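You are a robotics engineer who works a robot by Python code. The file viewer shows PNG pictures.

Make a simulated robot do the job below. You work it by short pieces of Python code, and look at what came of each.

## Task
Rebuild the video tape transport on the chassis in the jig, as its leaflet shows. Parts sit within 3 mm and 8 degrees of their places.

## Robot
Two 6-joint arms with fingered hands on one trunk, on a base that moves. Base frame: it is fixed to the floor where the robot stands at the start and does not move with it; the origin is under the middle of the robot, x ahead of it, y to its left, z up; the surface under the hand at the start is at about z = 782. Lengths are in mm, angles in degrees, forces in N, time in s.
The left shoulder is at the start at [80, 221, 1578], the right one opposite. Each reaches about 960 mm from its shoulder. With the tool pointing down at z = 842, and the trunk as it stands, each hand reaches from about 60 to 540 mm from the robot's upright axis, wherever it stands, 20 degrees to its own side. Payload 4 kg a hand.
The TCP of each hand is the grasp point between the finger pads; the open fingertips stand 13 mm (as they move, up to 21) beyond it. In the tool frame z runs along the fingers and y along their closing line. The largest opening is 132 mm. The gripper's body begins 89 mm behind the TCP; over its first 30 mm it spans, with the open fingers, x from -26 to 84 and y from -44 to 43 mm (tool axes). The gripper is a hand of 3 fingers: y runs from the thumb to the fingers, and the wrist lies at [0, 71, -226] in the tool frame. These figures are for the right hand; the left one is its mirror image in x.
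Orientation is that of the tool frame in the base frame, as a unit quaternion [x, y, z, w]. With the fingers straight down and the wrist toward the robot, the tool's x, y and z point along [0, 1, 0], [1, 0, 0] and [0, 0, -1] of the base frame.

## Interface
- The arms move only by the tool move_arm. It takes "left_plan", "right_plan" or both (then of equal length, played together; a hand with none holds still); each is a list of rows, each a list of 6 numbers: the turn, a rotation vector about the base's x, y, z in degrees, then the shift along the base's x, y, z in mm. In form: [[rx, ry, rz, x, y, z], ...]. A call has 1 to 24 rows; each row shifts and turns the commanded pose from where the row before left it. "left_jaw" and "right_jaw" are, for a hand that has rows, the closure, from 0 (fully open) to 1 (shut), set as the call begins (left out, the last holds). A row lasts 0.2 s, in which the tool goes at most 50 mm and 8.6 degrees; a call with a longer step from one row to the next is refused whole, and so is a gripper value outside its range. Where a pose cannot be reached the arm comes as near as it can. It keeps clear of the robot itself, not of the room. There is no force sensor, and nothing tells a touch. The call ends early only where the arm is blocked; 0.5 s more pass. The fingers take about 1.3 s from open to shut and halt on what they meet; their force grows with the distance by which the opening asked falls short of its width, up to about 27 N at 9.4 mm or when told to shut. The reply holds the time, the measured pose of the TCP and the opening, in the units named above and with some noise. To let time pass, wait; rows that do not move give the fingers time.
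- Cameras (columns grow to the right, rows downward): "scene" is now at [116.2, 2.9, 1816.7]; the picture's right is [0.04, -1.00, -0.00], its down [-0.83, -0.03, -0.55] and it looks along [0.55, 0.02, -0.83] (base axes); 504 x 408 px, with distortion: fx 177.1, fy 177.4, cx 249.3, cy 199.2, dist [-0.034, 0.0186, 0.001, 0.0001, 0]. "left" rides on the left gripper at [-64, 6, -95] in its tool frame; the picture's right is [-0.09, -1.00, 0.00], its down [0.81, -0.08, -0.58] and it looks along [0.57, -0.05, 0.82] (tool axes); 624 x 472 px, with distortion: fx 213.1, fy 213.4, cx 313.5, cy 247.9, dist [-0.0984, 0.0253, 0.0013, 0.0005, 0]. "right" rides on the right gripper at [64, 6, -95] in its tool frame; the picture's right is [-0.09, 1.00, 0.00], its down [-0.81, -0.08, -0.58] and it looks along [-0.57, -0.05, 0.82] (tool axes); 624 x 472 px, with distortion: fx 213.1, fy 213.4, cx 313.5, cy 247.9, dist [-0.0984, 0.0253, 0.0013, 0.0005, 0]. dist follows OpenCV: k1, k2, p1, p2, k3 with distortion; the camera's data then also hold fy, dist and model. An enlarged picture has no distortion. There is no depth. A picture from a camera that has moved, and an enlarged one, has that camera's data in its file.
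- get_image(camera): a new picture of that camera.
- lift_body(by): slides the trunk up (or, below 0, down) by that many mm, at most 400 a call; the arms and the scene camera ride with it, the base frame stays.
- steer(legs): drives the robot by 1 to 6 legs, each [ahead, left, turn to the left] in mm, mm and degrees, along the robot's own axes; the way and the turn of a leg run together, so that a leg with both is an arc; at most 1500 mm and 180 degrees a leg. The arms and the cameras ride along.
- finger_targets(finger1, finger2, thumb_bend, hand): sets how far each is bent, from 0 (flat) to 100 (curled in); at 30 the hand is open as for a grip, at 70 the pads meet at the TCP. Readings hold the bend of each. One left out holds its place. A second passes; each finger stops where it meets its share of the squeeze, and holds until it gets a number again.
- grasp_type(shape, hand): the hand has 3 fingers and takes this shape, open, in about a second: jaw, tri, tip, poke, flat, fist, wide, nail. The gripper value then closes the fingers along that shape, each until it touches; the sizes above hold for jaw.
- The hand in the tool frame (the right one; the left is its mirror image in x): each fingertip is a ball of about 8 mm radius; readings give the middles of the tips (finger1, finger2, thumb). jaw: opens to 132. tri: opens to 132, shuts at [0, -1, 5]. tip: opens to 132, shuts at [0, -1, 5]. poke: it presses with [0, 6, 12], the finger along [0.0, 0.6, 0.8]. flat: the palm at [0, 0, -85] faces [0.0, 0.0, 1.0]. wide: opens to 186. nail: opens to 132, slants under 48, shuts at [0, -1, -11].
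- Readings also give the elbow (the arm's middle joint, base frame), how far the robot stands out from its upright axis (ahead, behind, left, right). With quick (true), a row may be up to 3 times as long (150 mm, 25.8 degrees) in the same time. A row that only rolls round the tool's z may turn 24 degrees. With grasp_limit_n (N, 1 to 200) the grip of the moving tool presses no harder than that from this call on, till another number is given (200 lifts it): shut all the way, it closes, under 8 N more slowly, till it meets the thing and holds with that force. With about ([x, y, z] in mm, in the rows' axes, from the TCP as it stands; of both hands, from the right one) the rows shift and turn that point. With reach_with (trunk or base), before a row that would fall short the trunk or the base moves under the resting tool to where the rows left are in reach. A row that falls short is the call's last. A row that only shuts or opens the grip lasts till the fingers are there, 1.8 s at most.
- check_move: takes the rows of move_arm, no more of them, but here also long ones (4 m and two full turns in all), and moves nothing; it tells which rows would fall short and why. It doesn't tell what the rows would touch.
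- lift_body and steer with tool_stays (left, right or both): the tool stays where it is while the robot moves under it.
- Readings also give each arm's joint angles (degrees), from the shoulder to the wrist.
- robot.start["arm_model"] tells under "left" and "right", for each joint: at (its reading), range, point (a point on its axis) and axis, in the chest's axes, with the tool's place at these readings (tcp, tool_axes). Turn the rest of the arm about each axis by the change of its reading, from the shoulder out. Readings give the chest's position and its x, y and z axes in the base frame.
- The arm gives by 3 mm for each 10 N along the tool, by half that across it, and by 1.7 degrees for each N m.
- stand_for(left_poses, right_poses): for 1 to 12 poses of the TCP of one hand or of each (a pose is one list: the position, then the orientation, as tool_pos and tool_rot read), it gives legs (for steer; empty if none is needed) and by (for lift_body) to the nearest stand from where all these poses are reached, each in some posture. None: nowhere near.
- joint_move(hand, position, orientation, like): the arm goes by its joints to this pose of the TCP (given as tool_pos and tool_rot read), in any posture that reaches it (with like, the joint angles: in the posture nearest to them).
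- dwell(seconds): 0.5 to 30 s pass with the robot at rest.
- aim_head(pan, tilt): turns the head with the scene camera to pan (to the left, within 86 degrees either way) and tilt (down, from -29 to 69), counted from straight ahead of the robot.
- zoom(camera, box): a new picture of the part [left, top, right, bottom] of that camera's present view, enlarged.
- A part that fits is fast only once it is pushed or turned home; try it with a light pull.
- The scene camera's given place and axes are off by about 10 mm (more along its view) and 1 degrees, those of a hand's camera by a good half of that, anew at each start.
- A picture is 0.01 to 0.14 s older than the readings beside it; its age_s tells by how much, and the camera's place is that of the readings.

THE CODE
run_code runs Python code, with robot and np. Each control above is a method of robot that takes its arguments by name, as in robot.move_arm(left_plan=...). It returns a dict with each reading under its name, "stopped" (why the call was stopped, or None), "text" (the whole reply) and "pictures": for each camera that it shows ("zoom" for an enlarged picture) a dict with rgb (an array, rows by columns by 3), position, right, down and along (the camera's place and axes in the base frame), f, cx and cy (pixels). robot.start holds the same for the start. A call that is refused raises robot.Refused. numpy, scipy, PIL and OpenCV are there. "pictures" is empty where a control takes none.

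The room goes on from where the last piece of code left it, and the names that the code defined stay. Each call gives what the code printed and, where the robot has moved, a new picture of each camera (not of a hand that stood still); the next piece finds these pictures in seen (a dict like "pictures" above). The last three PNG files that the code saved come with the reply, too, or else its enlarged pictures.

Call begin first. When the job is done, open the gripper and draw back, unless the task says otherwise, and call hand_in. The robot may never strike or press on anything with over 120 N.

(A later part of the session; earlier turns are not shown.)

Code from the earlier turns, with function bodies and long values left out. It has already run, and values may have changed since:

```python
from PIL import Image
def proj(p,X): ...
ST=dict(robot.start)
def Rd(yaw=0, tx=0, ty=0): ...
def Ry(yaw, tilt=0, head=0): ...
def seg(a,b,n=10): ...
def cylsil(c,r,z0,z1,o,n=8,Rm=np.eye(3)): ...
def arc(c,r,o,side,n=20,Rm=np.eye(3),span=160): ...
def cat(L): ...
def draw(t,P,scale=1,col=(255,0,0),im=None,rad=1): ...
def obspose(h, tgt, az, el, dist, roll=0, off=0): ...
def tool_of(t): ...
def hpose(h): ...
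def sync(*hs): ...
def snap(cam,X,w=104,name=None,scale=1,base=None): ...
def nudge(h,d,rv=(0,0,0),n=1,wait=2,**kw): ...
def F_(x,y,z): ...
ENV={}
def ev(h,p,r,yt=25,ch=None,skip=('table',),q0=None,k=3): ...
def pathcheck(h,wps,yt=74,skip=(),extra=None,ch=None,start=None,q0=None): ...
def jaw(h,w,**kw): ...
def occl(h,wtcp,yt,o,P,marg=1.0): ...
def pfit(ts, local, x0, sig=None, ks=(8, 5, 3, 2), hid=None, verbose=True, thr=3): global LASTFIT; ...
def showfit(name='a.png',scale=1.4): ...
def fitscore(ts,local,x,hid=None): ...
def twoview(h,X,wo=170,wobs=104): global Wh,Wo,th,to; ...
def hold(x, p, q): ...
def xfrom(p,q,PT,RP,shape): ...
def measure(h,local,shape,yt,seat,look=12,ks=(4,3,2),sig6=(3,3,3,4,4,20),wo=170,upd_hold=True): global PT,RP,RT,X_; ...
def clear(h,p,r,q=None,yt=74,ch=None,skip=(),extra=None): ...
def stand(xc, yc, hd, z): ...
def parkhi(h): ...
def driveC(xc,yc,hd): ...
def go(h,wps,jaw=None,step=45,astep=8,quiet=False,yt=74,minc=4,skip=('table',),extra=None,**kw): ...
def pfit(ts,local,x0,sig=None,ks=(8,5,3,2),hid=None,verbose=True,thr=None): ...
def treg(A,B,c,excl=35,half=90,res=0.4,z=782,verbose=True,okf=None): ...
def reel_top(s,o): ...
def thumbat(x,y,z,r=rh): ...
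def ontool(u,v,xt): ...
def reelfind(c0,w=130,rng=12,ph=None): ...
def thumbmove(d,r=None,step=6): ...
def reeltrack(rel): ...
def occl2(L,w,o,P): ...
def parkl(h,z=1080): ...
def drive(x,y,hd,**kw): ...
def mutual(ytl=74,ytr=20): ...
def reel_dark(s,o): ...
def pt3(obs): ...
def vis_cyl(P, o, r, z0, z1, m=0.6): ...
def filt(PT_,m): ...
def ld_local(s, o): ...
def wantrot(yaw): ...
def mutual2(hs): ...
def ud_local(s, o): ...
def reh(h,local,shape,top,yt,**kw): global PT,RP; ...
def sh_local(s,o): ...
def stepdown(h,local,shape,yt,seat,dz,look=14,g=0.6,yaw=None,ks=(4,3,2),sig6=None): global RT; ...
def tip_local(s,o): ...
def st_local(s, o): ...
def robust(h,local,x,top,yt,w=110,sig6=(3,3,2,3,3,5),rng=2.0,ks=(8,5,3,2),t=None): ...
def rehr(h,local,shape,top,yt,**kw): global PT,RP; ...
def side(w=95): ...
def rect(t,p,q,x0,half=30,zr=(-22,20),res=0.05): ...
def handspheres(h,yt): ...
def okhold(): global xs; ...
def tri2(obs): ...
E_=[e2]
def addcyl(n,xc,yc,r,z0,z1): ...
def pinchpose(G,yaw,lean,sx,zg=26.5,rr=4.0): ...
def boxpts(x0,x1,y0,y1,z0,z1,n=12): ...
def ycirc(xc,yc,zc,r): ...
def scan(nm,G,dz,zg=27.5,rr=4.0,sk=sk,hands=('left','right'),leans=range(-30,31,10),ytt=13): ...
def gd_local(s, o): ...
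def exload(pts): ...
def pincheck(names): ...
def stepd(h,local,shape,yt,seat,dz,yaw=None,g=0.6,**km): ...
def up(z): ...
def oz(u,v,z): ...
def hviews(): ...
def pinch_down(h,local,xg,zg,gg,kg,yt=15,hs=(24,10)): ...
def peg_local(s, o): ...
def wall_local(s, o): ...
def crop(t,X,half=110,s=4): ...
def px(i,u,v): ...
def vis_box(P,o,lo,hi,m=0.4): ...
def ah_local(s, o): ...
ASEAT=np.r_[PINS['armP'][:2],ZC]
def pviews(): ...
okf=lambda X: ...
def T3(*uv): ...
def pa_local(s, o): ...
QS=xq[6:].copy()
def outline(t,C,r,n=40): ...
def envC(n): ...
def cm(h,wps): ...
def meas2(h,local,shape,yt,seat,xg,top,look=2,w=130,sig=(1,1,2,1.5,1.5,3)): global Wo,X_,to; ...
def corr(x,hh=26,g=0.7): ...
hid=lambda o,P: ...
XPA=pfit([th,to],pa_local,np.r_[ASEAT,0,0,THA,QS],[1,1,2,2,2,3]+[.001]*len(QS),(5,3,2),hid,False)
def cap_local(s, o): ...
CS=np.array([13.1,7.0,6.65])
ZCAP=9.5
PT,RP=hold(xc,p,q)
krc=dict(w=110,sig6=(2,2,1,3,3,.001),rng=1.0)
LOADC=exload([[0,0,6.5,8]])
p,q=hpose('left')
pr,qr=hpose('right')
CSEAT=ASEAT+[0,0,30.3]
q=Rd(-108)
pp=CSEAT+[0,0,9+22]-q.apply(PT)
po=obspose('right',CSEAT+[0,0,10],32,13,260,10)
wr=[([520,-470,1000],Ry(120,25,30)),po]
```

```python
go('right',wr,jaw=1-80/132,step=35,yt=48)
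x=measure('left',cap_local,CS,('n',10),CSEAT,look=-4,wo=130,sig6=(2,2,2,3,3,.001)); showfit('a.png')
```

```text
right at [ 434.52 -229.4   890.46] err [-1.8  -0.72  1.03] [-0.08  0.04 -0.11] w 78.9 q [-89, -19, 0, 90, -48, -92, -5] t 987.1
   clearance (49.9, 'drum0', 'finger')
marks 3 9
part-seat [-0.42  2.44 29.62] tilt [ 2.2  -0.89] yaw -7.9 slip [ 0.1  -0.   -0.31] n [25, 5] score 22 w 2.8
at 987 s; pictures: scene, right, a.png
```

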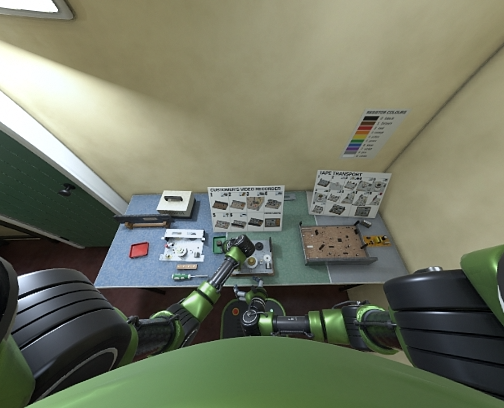

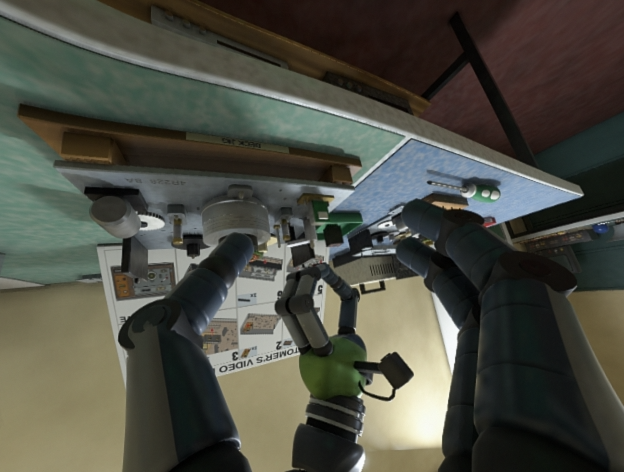

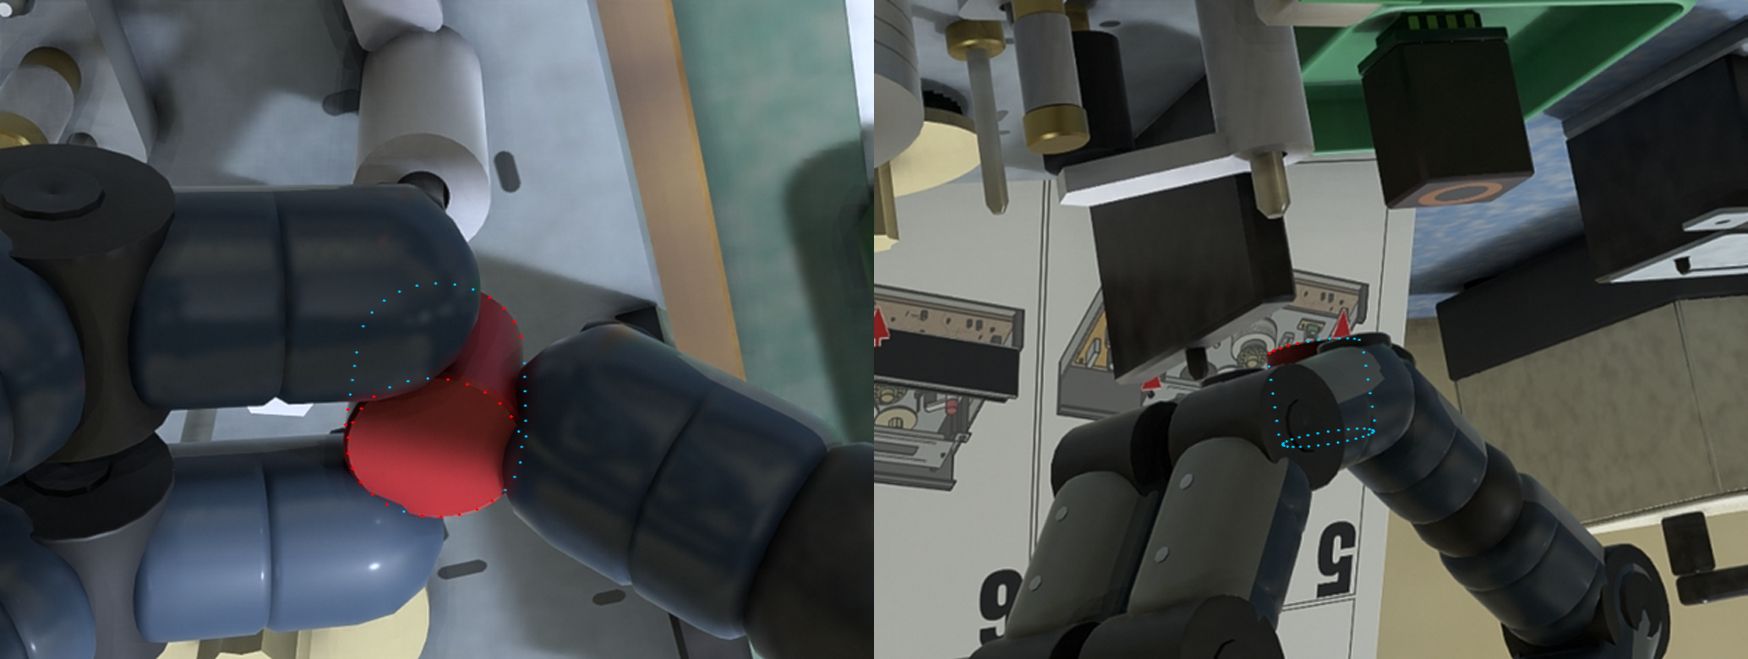

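```python
pl=hpose('left')
for az in (20,26,32):
    for el in (2,-1,-3):
      for roll in (0,10):
        po=obspose('right',CSEAT+[0,0,12],az,el,275,roll); e=ev('right',*po,48,skip=(),k=2)
        print(az,el,roll,e,None if e is None else round(mutual2([('left',*pl,('n',10)),('right',*po,48)])))
```

```text
20 2 0 ([-100, -2, 0, 61, -48, -107, 16], [(64.2, 'jig', 'finger'), (68.4, 'table', 'finger')]) 110
20 2 10 ([-99, -7, 0, 69, -45, -101, 21], [(60.0, 'jig', 'finger'), (65.3, 'table', 'finger')]) 110
20 -1 0 ([-101, 1, 0, 55, -48, -106, 22], [(59.1, 'jig', 'finger'), (60.8, 'table', 'finger')]) 116
20 -1 10 ([-101, -5, 0, 63, -46, -100, 26], [(55.2, 'jig', 'finger'), (57.0, 'table', 'finger')]) 116
20 -3 0 ([-102, 2, 0, 49, -48, -105, 26], [(55.7, 'table', 'finger'), (56.0, 'jig', 'finger')]) 118
20 -3 10 ([-102, -3, 0, 59, -47, -100, 30], [(51.5, 'table', 'finger'), (52.2, 'jig', 'finger')]) 121
26 2 0 ([-100, -8, 0, 67, -51, -103, 13], [(57.2, 'jig', 'finger'), (66.1, 'ears', 'finger')]) 110
26 2 10 ([-99, -12, 0, 74, -49, -97, 18], [(52.5, 'jig', 'finger'), (62.5, 'ears', 'finger')]) 113
26 -1 0 ([-102, -6, 0, 61, -52, -103, 18], [(51.6, 'jig', 'finger'), (60.5, 'table', 'finger')]) 114
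26 -1 10 ([-101, -10, 0, 68, -50, -97, 23], [(47.2, 'jig', 'finger'), (56.8, 'table', 'finger')]) 118
26 -3 0 ([-103, -4, 0, 57, -52, -102, 22], [(48.0, 'jig', 'finger'), (55.4, 'table', 'finger')]) 117
26 -3 10 ([-102, -9, 0, 64, -51, -96, 27], [(43.9, 'jig', 'finger'), (51.3, 'table', 'finger')]) 120
32 2 0 ([-100, -13, 0, 72, -55, -99, 10], [(50.2, 'jig', 'finger'), (57.7, 'drum0', 'finger')]) 109
32 2 10 ([-98, -17, 0, 78, -53, -92, 15], [(44.8, 'jig', 'finger'), (54.1, 'ears', 'finger')]) 113
32 -1 0 ([-102, -11, 0, 66, -56, -99, 16], [(43.8, 'jig', 'finger'), (53.3, 'ears', 'finger')]) 113
32 -1 10 ([-100, -15, 0, 73, -54, -91, 20], [(38.6, 'jig', 'finger'), (49.5, 'ears', 'finger')]) 117
32 -3 0 ([-103, -10, 0, 62, -56, -98, 19], [(39.7, 'jig', 'finger'), (50.2, 'ears', 'finger')]) 116
32 -3 10 ([-101, -14, 0, 69, -55, -91, 24], [(34.8, 'jig', 'finger'), (46.6, 'ears', 'finger')]) 119
at 987 s; pictures: none, as the robot has not moved
```

```python
po2=obspose('right',CSEAT+[0,0,12],32,-1,275,10)
print(cm('right',[po2]))
go('right',[po2],step=20,yt=48,skip=())
to=snap('right',CSEAT+[0,0,16],104); Image.fromarray(draw(to,np.array([CSEAT,CSEAT+[0,0,8.9]]),2)).save('a.png')
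```

```text
every row is in reach
right fingertips at the last pose, as now bent (base frame): [[391.0, -201.0, 846.0], [403.0, -194.0, 865.0], [451.0, -277.0, 847.0]]
right at [ 417.5  -237.9   856.97] err [-2.88  0.74  1.87] [ 0.2  -0.17 -0.19] w 78.9 q [-103, -15, 0, 72, -52, -94, 22] t 988.0
   clearance (38.6, 'jig', 'finger')
at 988 s; pictures: scene, right, a.png
```

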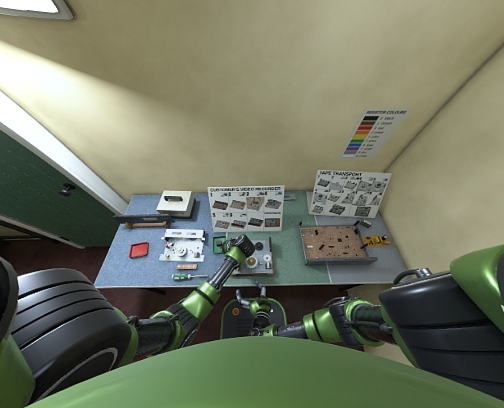

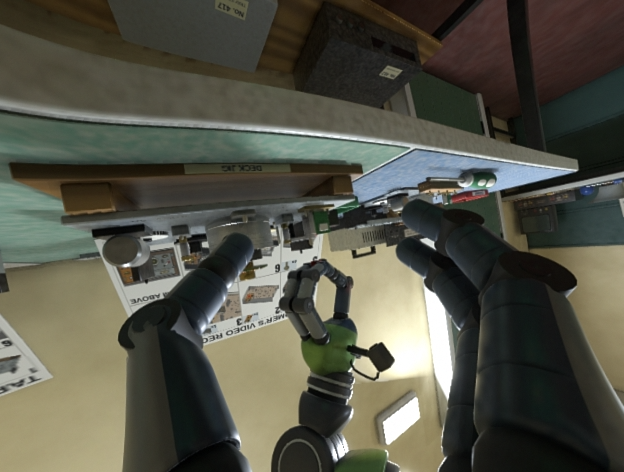

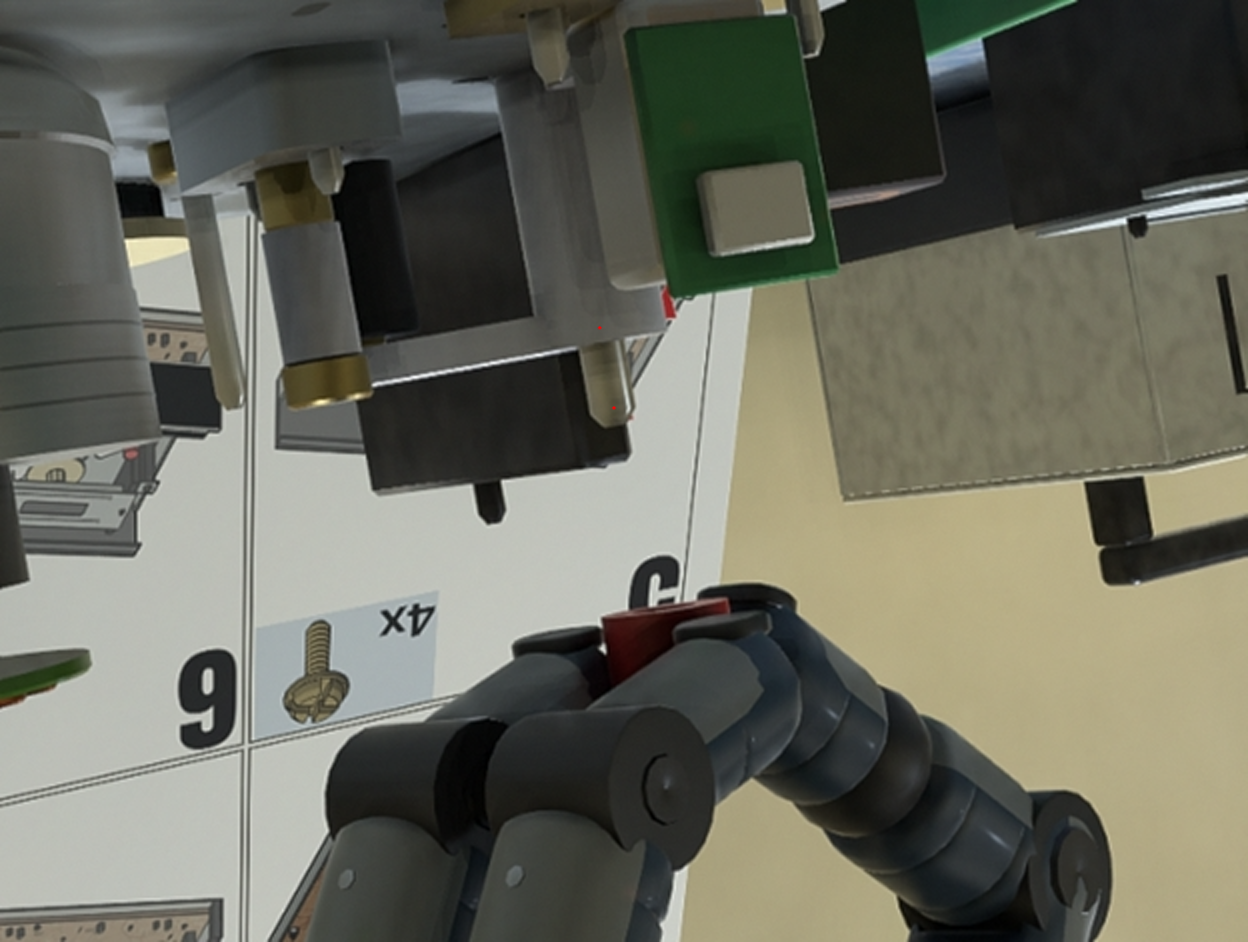

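```python
import cv2
def ray(t,u,v):
    d=np.array(t['along'])+np.array(t['right'])*(u-t['cx'])/t['f']+np.array(t['down'])*(v-t['cy'])/t['f']; return d/np.linalg.norm(d)
def pin_local(s,o):
    # origin: tube top centre
    out=cylsil([0,0,0],2.47,1.2,s[0],o,6)+[cylsil([0,0,0],7.07,-16,-5,o,6)[k] for k in (0,1)]+[arc([0,0,0],7.07,o,'near',10,span=110)]
    d=o[:2]/np.linalg.norm(o[:2]); n=np.array([-d[1],d[0],0])
    if s[0]>5: out.append(seg(-0.7*n+[0,0,8.92],0.7*n+[0,0,8.92],4))
    return cat(out)
def capobs(t,X,show=True):
    im=t['rgb'].astype(float); m=((im[...,0]>1.7*im[...,1]+8)&(im[...,0]>1.6*im[...,2]+8)&(im[...,0]>35))
    u0,v0=proj(t,X+[0,0,2])[0]; vv,uu=np.mgrid[:m.shape[0],:m.shape[1]]; sc=t['f']/np.linalg.norm(X-t['position'])
    m&=(np.hypot(uu-u0,vv-v0)<11*sc)
    n_,lab,stt,_=cv2.connectedComponentsWithStats(m.astype(np.uint8)); k=1+np.argmax(stt[1:,4]); v,u=np.nonzero(lab==k)
    d=X-t['position']; d[2]=0; D=np.linalg.norm(d); d/=D; n=np.array([-d[1],d[0],0])
    Rr=np.array([ray(t,a,b) for a,b in zip(u,v)]); P=t['position']+Rr*(D/(Rr@d))[:,None]
    a=(P-X)@n; z=P[:,2]; lo,hi=np.percentile(a,[0.2,99.8]); zl=z[a<lo+1].min(); zh=z[a>hi-1].min()
    c=X+n*(lo+hi)/2; c[2]=(zl+zh)/2
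    return c,hi-lo,np.degrees(np.arctan2(zh-zl,hi-lo-1)),d,n
def caprel(zg,pinlen=6,hand=True):
    global th,to,PT,RP,E_,XH
    to=snap('right',CSEAT+[0,0,min(zg/2+4,16)],104)
    xo=pfit([to],pin_local,np.r_[CSEAT+OFFO,0,0,0,pinlen],[2,2,2,.001,.001,.001,.001],(8,5,3,2),None,False); fo=list(LASTFIT)
    c,wd,tl,d,n=capobs(to,xo[:3]+[0,0,zg]); eo=c-xo[:3]; OFFO[:]=xo[:3]-CSEAT
    print('obs: lateral %.2f  z %.2f  width %.1f tilt %.1f'%(eo@n,eo[2],wd,tl),'n',int(fo[0][2].sum()),OFFO)
    p,q=hpose('left'); th=snap('left',p+q.apply(PT)+[0,0,-12],150); p,q=tool_of(th); hid=lambda o,P:occl('left',(p,q),('n',10),o,P,0.5)
    xc_=pfit([th],cap_local,xfrom(p,q,PT,RP,CS),[1,1,.3,3,3,.001,.001,.001,.001],(4,3,2),hid,False); PT,RP=hold(xc_,p,q); f1=list(LASTFIT)
    def hid2(o,P): return hid(o,P)|~vis_cyl(P-xc_[:3],o-xc_[:3],7,0,13,0.5)
    best=None
    for dx in (-1.5,0,1.5):
        for dy in (-1.5,0,1.5):
            x0=XPA.copy(); x0[:3]=xc_[:3]-[0,0,30.3+eo[2]]; x0[:2]+=np.array([dx,dy])-E_[:2]
            try: x1=pfit([th],pa_local,x0,[2,2,.3,.001,.001,.5]+[.001]*len(QS),(6,4,3,2),hid2,False)
            except Exception: continue
            s_=fitscore([th],pa_local,x1,hid2)
            if best is None or s_>best[0]: best=(s_,x1)
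    XH=pfit([th],pa_local,best[1],[2,2,.3,.001,.001,.5]+[.001]*len(QS),(3,2),hid2,False)
    eh=xc_[:3]-(XH[:3]+[0,0,30.3])
    print('hand: e',eh,'lateral %.2f'%(eh@n),'n',int(f1[0][2].sum()),int(LASTFIT[0][2].sum()),'cap tilt',xc_[3:5],'PT',PT)
    LASTFIT[:]=[(th,np.vstack([f1[0][1],LASTFIT[0][1]]),np.r_[f1[0][2],LASTFIT[0][2]]),(to,np.vstack([fo[0][1],c+7*n,c-7*n,c]),np.r_[fo[0][2],True,True,True])]
    l=xc_[:3]-th['position']; l/=np.linalg.norm(l)
    W1=(np.eye(3)-np.outer(l,l))/0.2**2+np.outer(l,l)/3**2; W2=(np.eye(3)-np.outer(d,d))/0.2**2
    E_=np.linalg.solve(W1+W2,W1@eh+W2@eo); print('E',E_); return E_
OFFO=np.array([0,0,1.5]); E_=np.array([-0.4,2.4,29.6])
caprel(29.6); showfit('a.png')
```

```text
obs: lateral -1.98  z 30.13  width 6.6 tilt 4.2 n 34 [-0.47 -0.06  1.69]
hand: e [-0.27  1.37 29.74] lateral 1.31 n 20 72 cap tilt [ 2.44 -0.84] PT [-0.6   0.84 -2.28]
E [ 1.09  0.03 29.48]
at 988 s; pictures: a.png
```

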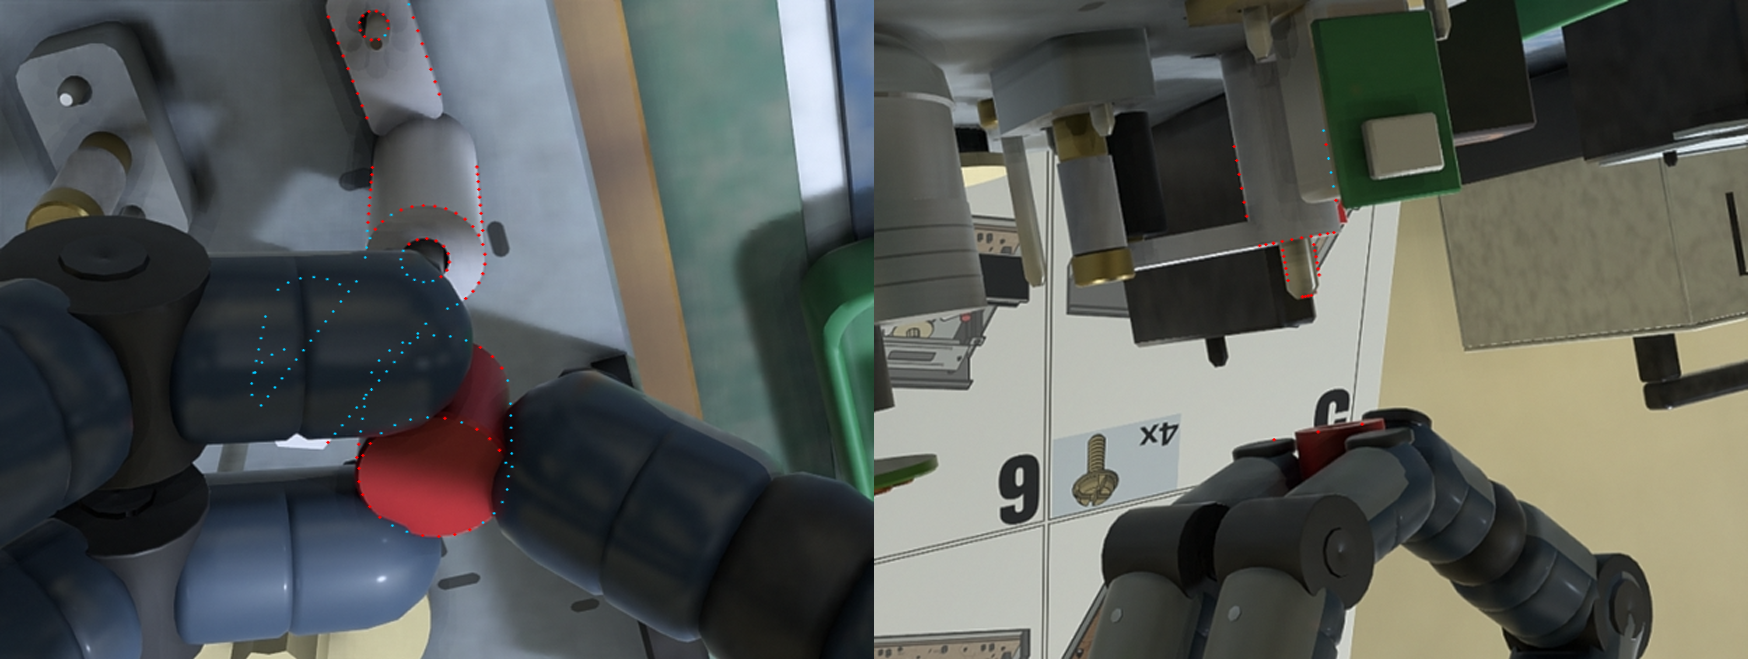

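```python
def capobs(t,X,show=True):
    im=t['rgb'].astype(float); m=((im[...,0]>1.25*im[...,1]+6)&(im[...,0]>1.25*im[...,2]+6)&(im[...,0]>25))
    u0,v0=proj(t,X+[0,0,2])[0]; vv,uu=np.mgrid[:m.shape[0],:m.shape[1]]; sc=t['f']/np.linalg.norm(X-t['position'])
    m&=(np.hypot(uu-u0,vv-v0)<12*sc)
    n_,lab,stt,_=cv2.connectedComponentsWithStats(m.astype(np.uint8)); k=1+np.argmax(stt[1:,4]); v,u=np.nonzero(lab==k)
    d=X-t['position']; d[2]=0; D=np.linalg.norm(d); d/=D; n=np.array([-d[1],d[0],0])
    Rr=np.array([ray(t,a,b) for a,b in zip(u,v)]); P=t['position']+Rr*(D/(Rr@d))[:,None]
    a=(P-X)@n; z=P[:,2]; lo,hi=np.percentile(a,[0.2,99.8]); zl=z[a<lo+1].min(); zh=z[a>hi-1].min()
    c=X+n*(lo+hi)/2; c[2]=(zl+zh)/2
    return c,hi-lo,np.degrees(np.arctan2(zh-zl,hi-lo-1)),d,n
def caprel(zg,pinlen=6,hand=True):
    global th,to,PT,RP,E_,XH
    to=snap('right',CSEAT+[0,0,min(zg/2+4,16)],104)
    xo=pfit([to],pin_local,np.r_[CSEAT+OFFO,0,0,0,pinlen],[2,2,2,.001,.001,.001,.001],(8,5,3,2),None,False); fo=list(LASTFIT)
    c,wd,tl,d,n=capobs(to,xo[:3]+[0,0,zg]); eo=c-xo[:3]; OFFO[:]=xo[:3]-CSEAT
    print('obs: lateral %.2f  z %.2f  width %.1f tilt %.1f'%(eo@n,eo[2],wd,tl),'n',int(fo[0][2].sum()),OFFO)
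    p,q=hpose('left'); th=snap('left',p+q.apply(PT)+[0,0,-12],150); p,q=tool_of(th); hid=lambda o,P:occl('left',(p,q),('n',10),o,P,0.5)
    xc_=pfit([th],cap_local,xfrom(p,q,PT,RP,CS),[1,1,.3,3,3,.001,.001,.001,.001],(4,3,2),hid,False); PT,RP=hold(xc_,p,q); f1=list(LASTFIT)
    def hid2(o,P): return hid(o,P)|~vis_cyl(P-xc_[:3],o-xc_[:3],7,0,13,0.5)
    best=None
    for dx in (-1.5,0,1.5):
        for dy in (-1.5,0,1.5):
            x0=XPA.copy(); x0[:3]=xc_[:3]-[0,0,30.3+eo[2]]; x0[:2]+=np.array([dx,dy])-E_[:2]
            try: x1=pfit([th],pa_local,x0,[2,2,.3,.001,.001,.5]+[.001]*len(QS),(6,4,3,2),hid2,False)
            except Exception: continue
            s_=fitscore([th],pa_local,x1,hid2)
            if best is None or s_>best[0]: best=(s_,x1)
    XH=pfit([th],pa_local,best[1],[2,2,.3,.001,.001,.5]+[.001]*len(QS),(3,2),hid2,False)
    eh=xc_[:3]-(XH[:3]+[0,0,30.3]-np.r_[XPA[:2]-ASEAT[:2],0])
    print('hand: e',eh,'lateral %.2f'%(eh@n),'n',int(f1[0][2].sum()),int(LASTFIT[0][2].sum()),'cap tilt',xc_[3:5],'PT',PT)
    LASTFIT[:]=[(th,np.vstack([f1[0][1],LASTFIT[0][1]]),np.r_[f1[0][2],LASTFIT[0][2]]),(to,np.vstack([fo[0][1],c+7*n,c-7*n,c]),np.r_[fo[0][2],True,True,True])]
    l=xc_[:3]-th['position']; l/=np.linalg.norm(l)
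    W1=(np.eye(3)-np.outer(l,l))/0.2**2+np.outer(l,l)/3**2; W2=(np.eye(3)-np.outer(d,d))/0.2**2
    E_=np.linalg.solve(W1+W2,W1@eh+W2@eo); print('E',E_); return E_
E_=np.array([-0.3,1.6,29.7]); caprel(29.7)
nudge('left',np.r_[-E_[:2],-(E_[2]-14)],n=4); E_[:2]=0
caprel(14); showfit('a.png')
```

```text
obs: lateral 1.22  z 29.06  width 13.7 tilt 0.7 n 35 [-7.08 -3.84  1.85]
hand: e [-0.21  1.69 29.37] lateral 1.55 n 21 72 cap tilt [ 2.47 -0.83] PT [-0.63  0.84 -2.3 ]
E [ 0.08  1.57 29.02]
obs: lateral -0.50  z 14.48  width 13.6 tilt 0.0 n 37 [-8.12 -3.51  2.35]
hand: e [ 0.69  0.33 14.6 ] lateral -0.08 n 21 58 cap tilt [ 2.42 -0.88] PT [-0.64  0.84 -2.34]
E [ 0.93  0.17 14.41]
at 989 s; pictures: scene, left, a.png
```

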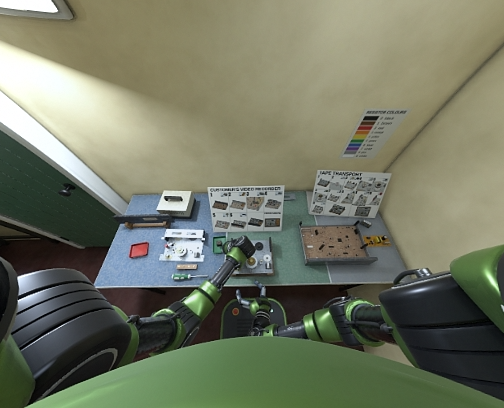

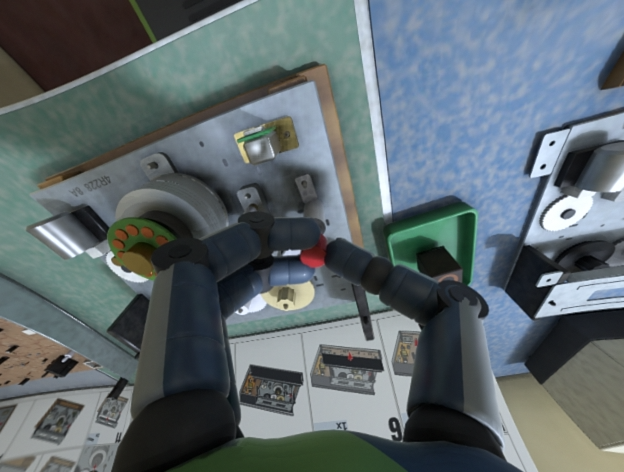

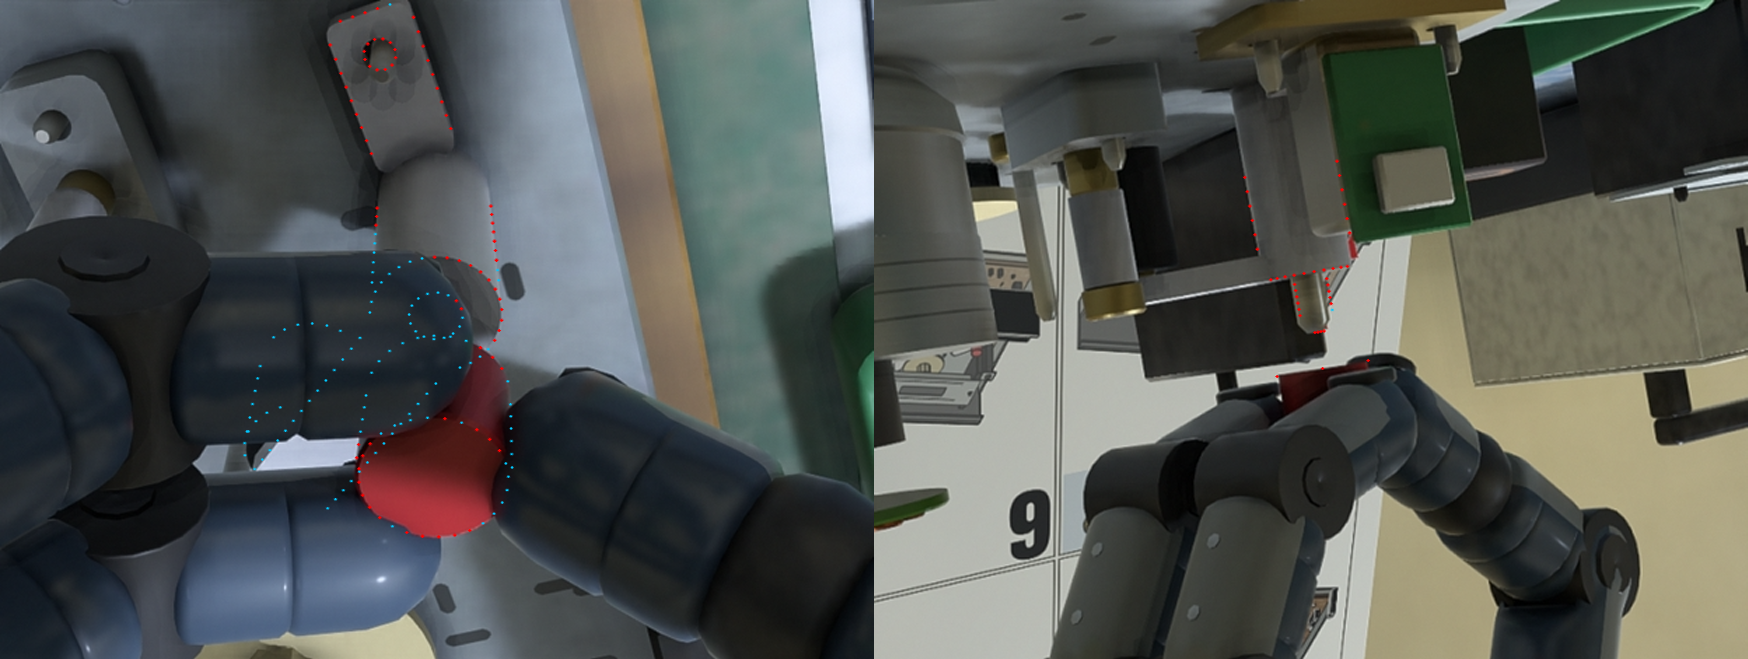

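```python
def pin_local(s,o):
    d=o[:2]/np.linalg.norm(o[:2]); n=np.array([-d[1],d[0],0])
    tb=cylsil([0,0,0],7.07,-16,-5,o,6); tb=min(tb,key=lambda e:e[0][0,1])
    out=cylsil([0,0,0],2.47,1.2,s[0],o,6)+[tb,arc([0,0,0],7.07,o,'near',10,span=110)]
    if s[0]>5.9: out.append(seg(-0.7*n+[0,0,8.92],0.7*n+[0,0,8.92],4))
    return cat(out)
def resetO():
    d=CSEAT-to['position']; d/=np.linalg.norm(d); OFFO[:]-=d*(OFFO@d)
nudge('left',np.r_[-E_[:2]*0.8,-3.5],n=2); E_[:2]=0; resetO()
caprel(11); showfit('a.png')
```

```text
obs: lateral 0.72  z 11.17  width 14.2 tilt 1.1 n 32 [-0.14  0.7   2.37]
hand: e [-1.06 -0.07 11.12] lateral 0.49 n 21 57 cap tilt [ 2.42 -0.74] PT [-0.71  0.84 -2.38]
E [-1.19  0.02 11.21]
at 990 s; pictures: scene, left, a.png
```

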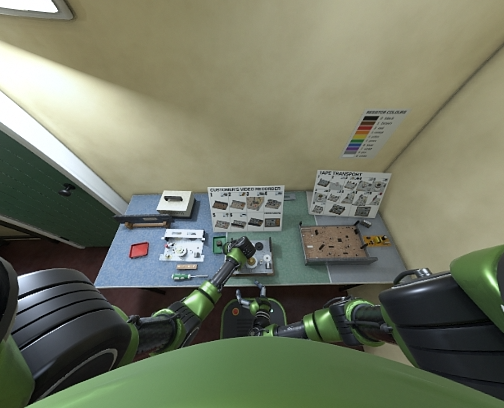

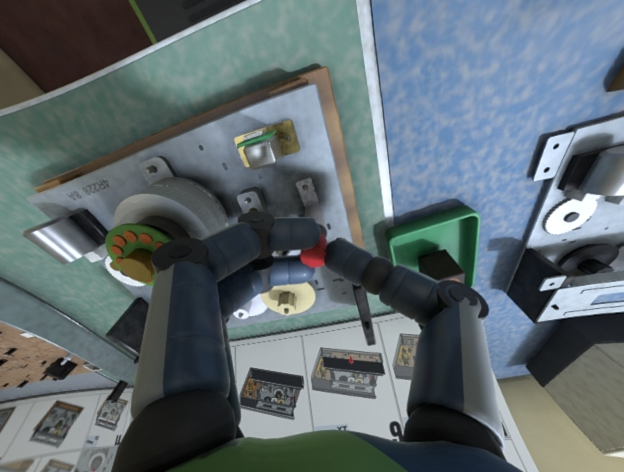

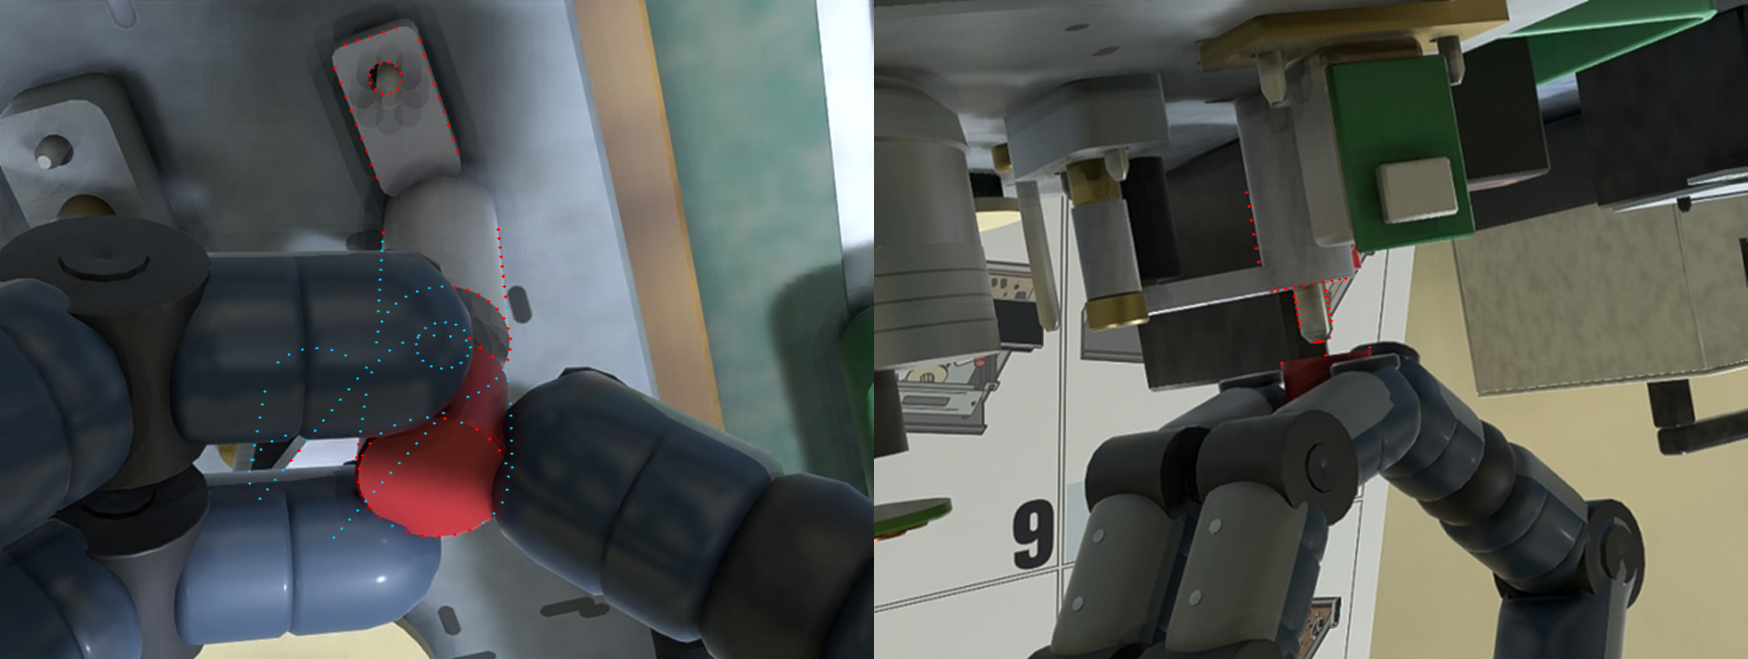

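```python
for i in range(4):
    if np.hypot(*E_[:2])<0.4: break
    nudge('left',np.r_[-E_[:2]*0.55,0],n=1,wait=3); resetO(); E_[:2]*=0.4; caprel(E_[2])
if np.hypot(*E_[:2])<0.6:
    nudge('left',np.r_[0,0,-3.6],n=4,wait=3); resetO(); caprel(E_[2]-3.6,pinlen=5)
showfit('a.png')
```

```text
obs: lateral 0.12  z 10.77  width 14.1 tilt 0.0 n 32 [-0.    0.77  2.47]
hand: e [ 1.18 -0.34  8.62] lateral -0.91 n 24 51 cap tilt [ 0.92 -1.57] PT [-0.54  0.99 -2.52]
E [-0.25 -0.04 10.76]
obs: lateral -0.22  z 8.50  width 15.3 tilt -0.7 n 28 [21.03 13.28  1.67]
hand: e [ 1.88 -0.57  5.39] lateral -1.47 n 24 48 cap tilt [ 1.2  -1.81] PT [-0.57  0.96 -2.61]
E [-0.08 -0.23  8.45]
at 993 s; pictures: scene, left, a.png
```

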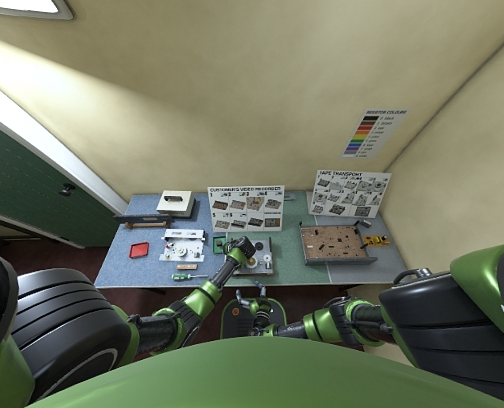

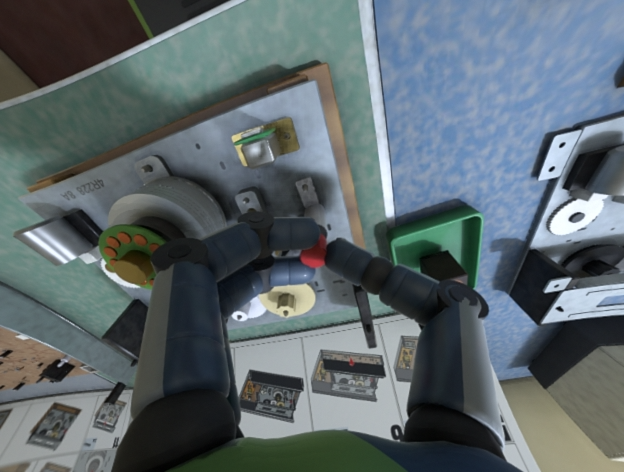

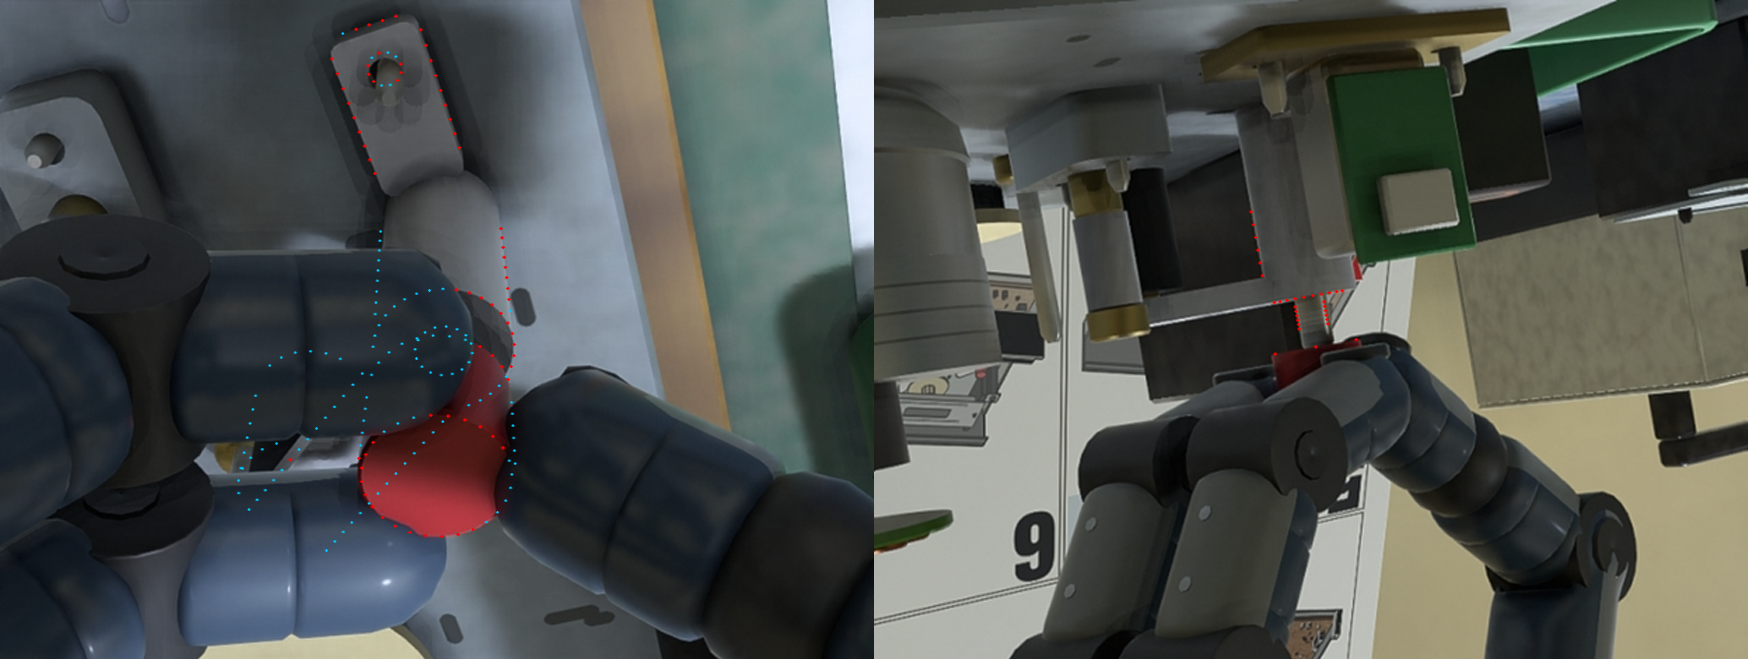

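```python
def capchk(zg):
    global to
    to=snap('right',CSEAT+[0,0,8],104); resetO()
    xo=pfit([to],pin_local,np.r_[CSEAT+OFFO,0,0,0,max(1.5,min(5,zg-2))],[.7,.7,2,.001,.001,.001,.001],(8,5,3,2),None,False); fo=list(LASTFIT)
    o=to['position']; X=o+(xo[:3]-o)*np.linalg.norm(CSEAT-o)/np.linalg.norm(xo[:3]-o)
    c,wd,tl,d,n=capobs(to,X+[0,0,zg]); eo=c-X; OFFO[:]=X-CSEAT
    print('obs: lateral %.2f  z %.2f  width %.1f tilt %.1f'%(eo@n,eo[2],wd,tl),OFFO,'hand z %.1f'%hpose('left')[0][2])
    x=rehr('left',cap_local,CS,ZCAP,('n',10),w=110,sig6=(2,2,1,3,3,.001),rng=0.6); print('   PT',PT)
    LASTFIT[:]=[LASTFIT[0],(to,np.vstack([fo[0][1],c+7*n,c-7*n,c]),np.r_[fo[0][2],True,True,True])]; return eo[2]
zg=capchk(7.8)
nudge('left',np.r_[0,0,-2.5],n=3,wait=3); zg=capchk(zg-2.5); showfit('a.png')
```

```text
obs: lateral -0.38  z 7.79  width 14.1 tilt -0.3 [-0.26  0.54  2.18] hand z 852.1
 x [ 563.17 -158.49  854.78    1.17   -1.81   -7.91] top in tool [ -0.84   1.24 -12.16] n 26 score 17 w 3.2
   PT [-0.61  0.97 -2.66]
obs: lateral 0.42  z 5.31  width 14.3 tilt 1.1 [-0.29  0.6   2.24] hand z 849.4
 x [ 561.78 -156.79  852.14    3.15   -1.45   -7.82] top in tool [ -0.85   1.33 -12.18] n 26 score 16 w 3.1
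   PT [-0.77  0.76 -2.7 ]
at 994 s; pictures: scene, a.png
```

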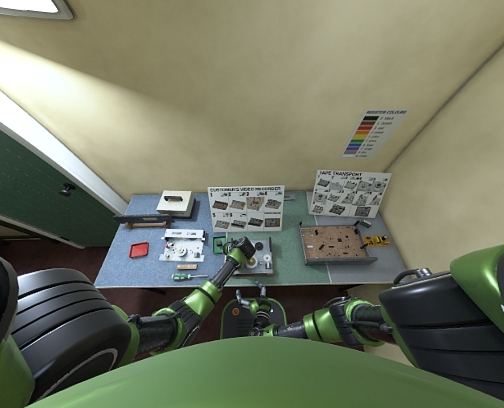

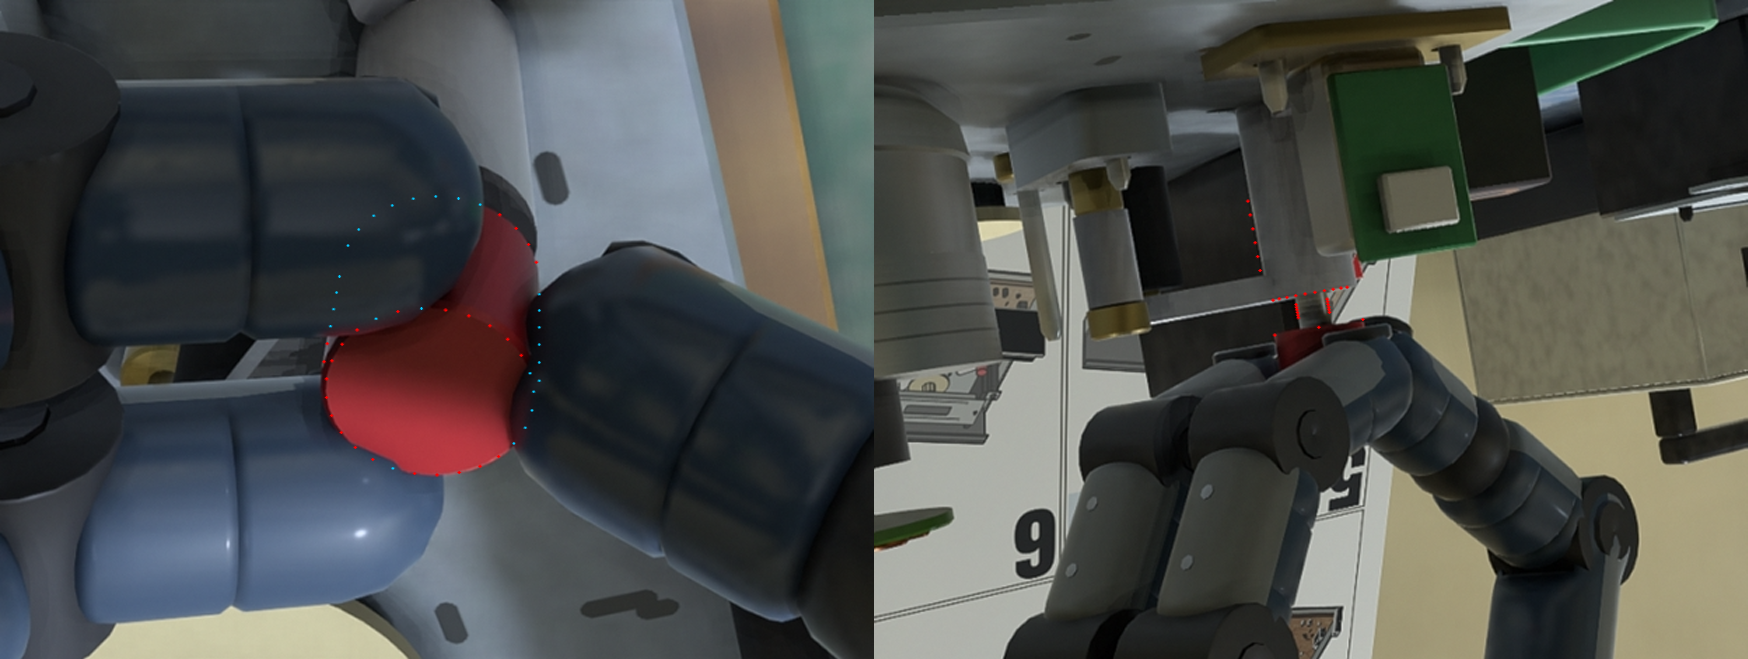

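```python
nudge('left',np.r_[0.2,-0.2,-2.2],n=3,wait=3); zg=capchk(zg-2.2)
nudge('left',np.r_[0,0,-2.0],n=3,wait=3); zg=capchk(max(zg-2.0,1)); showfit('a.png')
```

```text
obs: lateral 0.29  z 2.74  width 14.1 tilt 3.6 [-0.28  0.58  2.25] hand z 847.6
 x [ 563.24 -157.07  850.2     4.73   -1.39   -7.91] top in tool [ -0.81   1.44 -12.06] n 23 score 16 w 3.1
   PT [-0.84  0.63 -2.6 ]
obs: lateral -3.29  z -0.03  width 8.3 tilt -2.6 [-0.47  0.9   2.32] hand z 845.0
 x [ 562.61 -158.86  847.53    2.89   -2.51   -7.89] top in tool [ -0.83   1.15 -12.01] n 25 score 15 w 2.9
   PT [-0.58  0.58 -2.53]
at 997 s; pictures: scene, left, a.png
```

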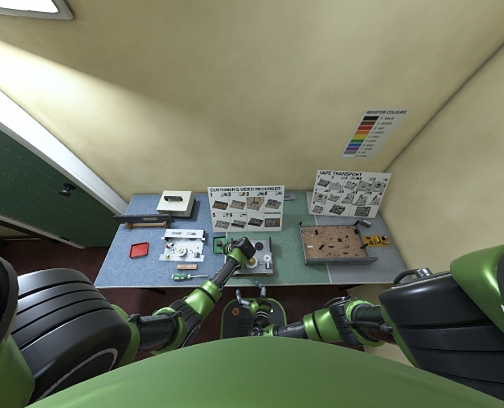

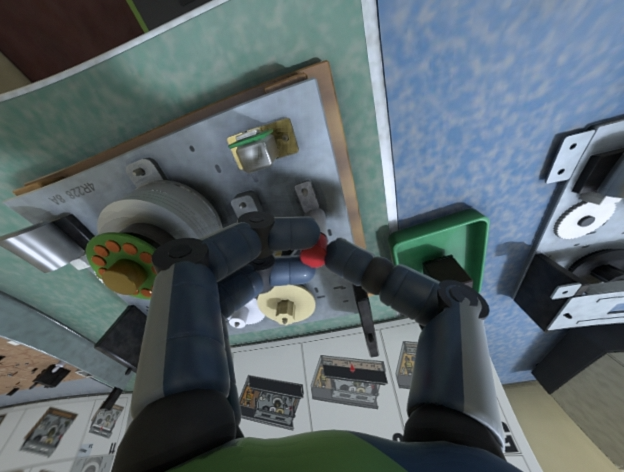

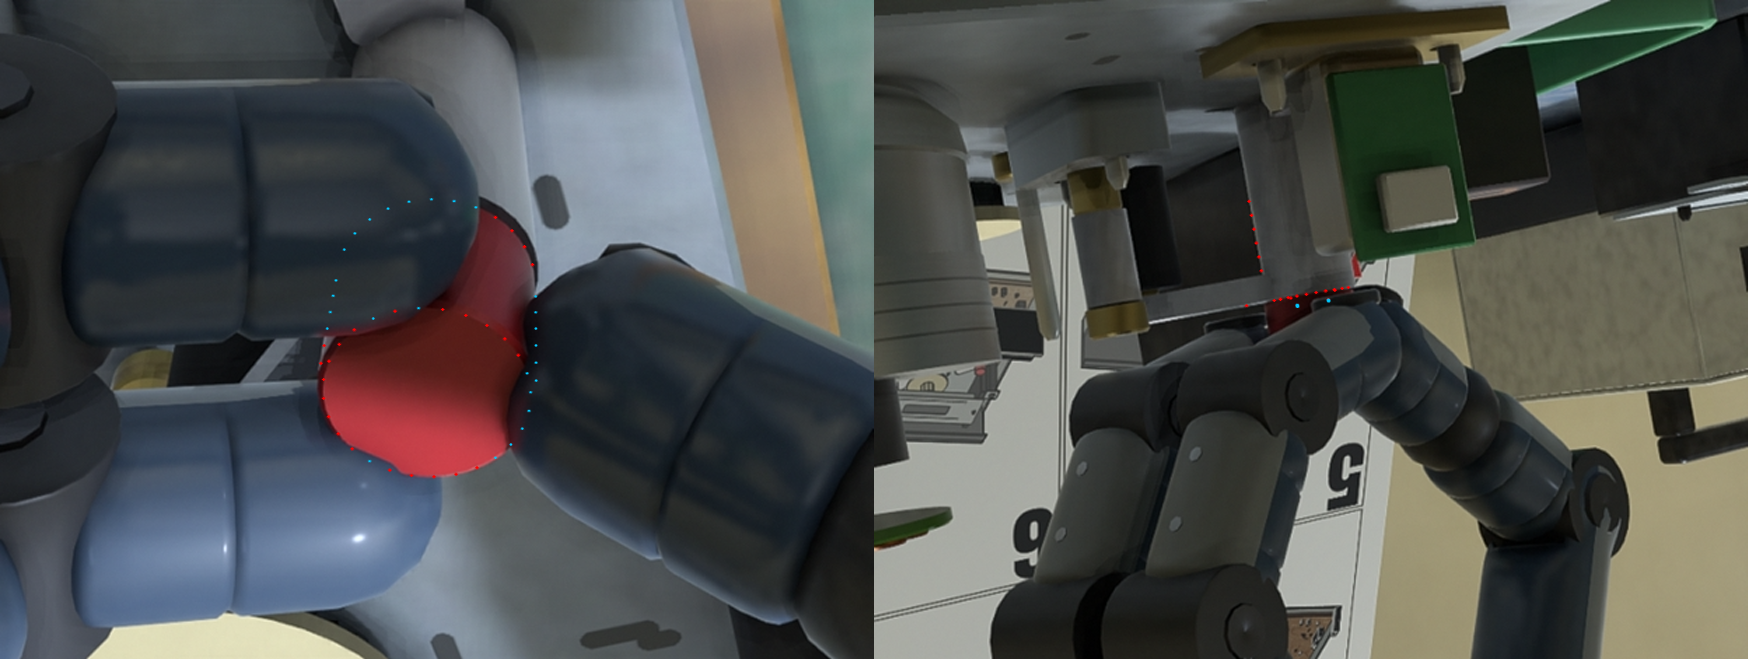

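```python
jaw('left',14)
nudge('left',np.r_[0,0,18.],n=5)
nudge('left',np.r_[0,0,30.],n=3); jaw('left',50)
to=snap('right',CSEAT+[0,0,8],104); resetO()
th=snap('left',CSEAT+[0,0,0],130)
Image.fromarray(np.hstack([draw(th,np.array([CSEAT]),1.4),draw(to,np.array([CSEAT+OFFO]),1.4)])).save('a.png')
```

```text
ask 14 w 13.1 [[-11.9, 15.2, -10.7], [11.8, 13.8, -11.3], [-0.6, -15.7, -12.3]]
ask 50 w 49.6 [[-11.5, 31.9, -10.1], [11.7, 32.1, -10.3], [0.5, -33.7, -10.7]]
at 1001 s; pictures: scene, left, a.png
```

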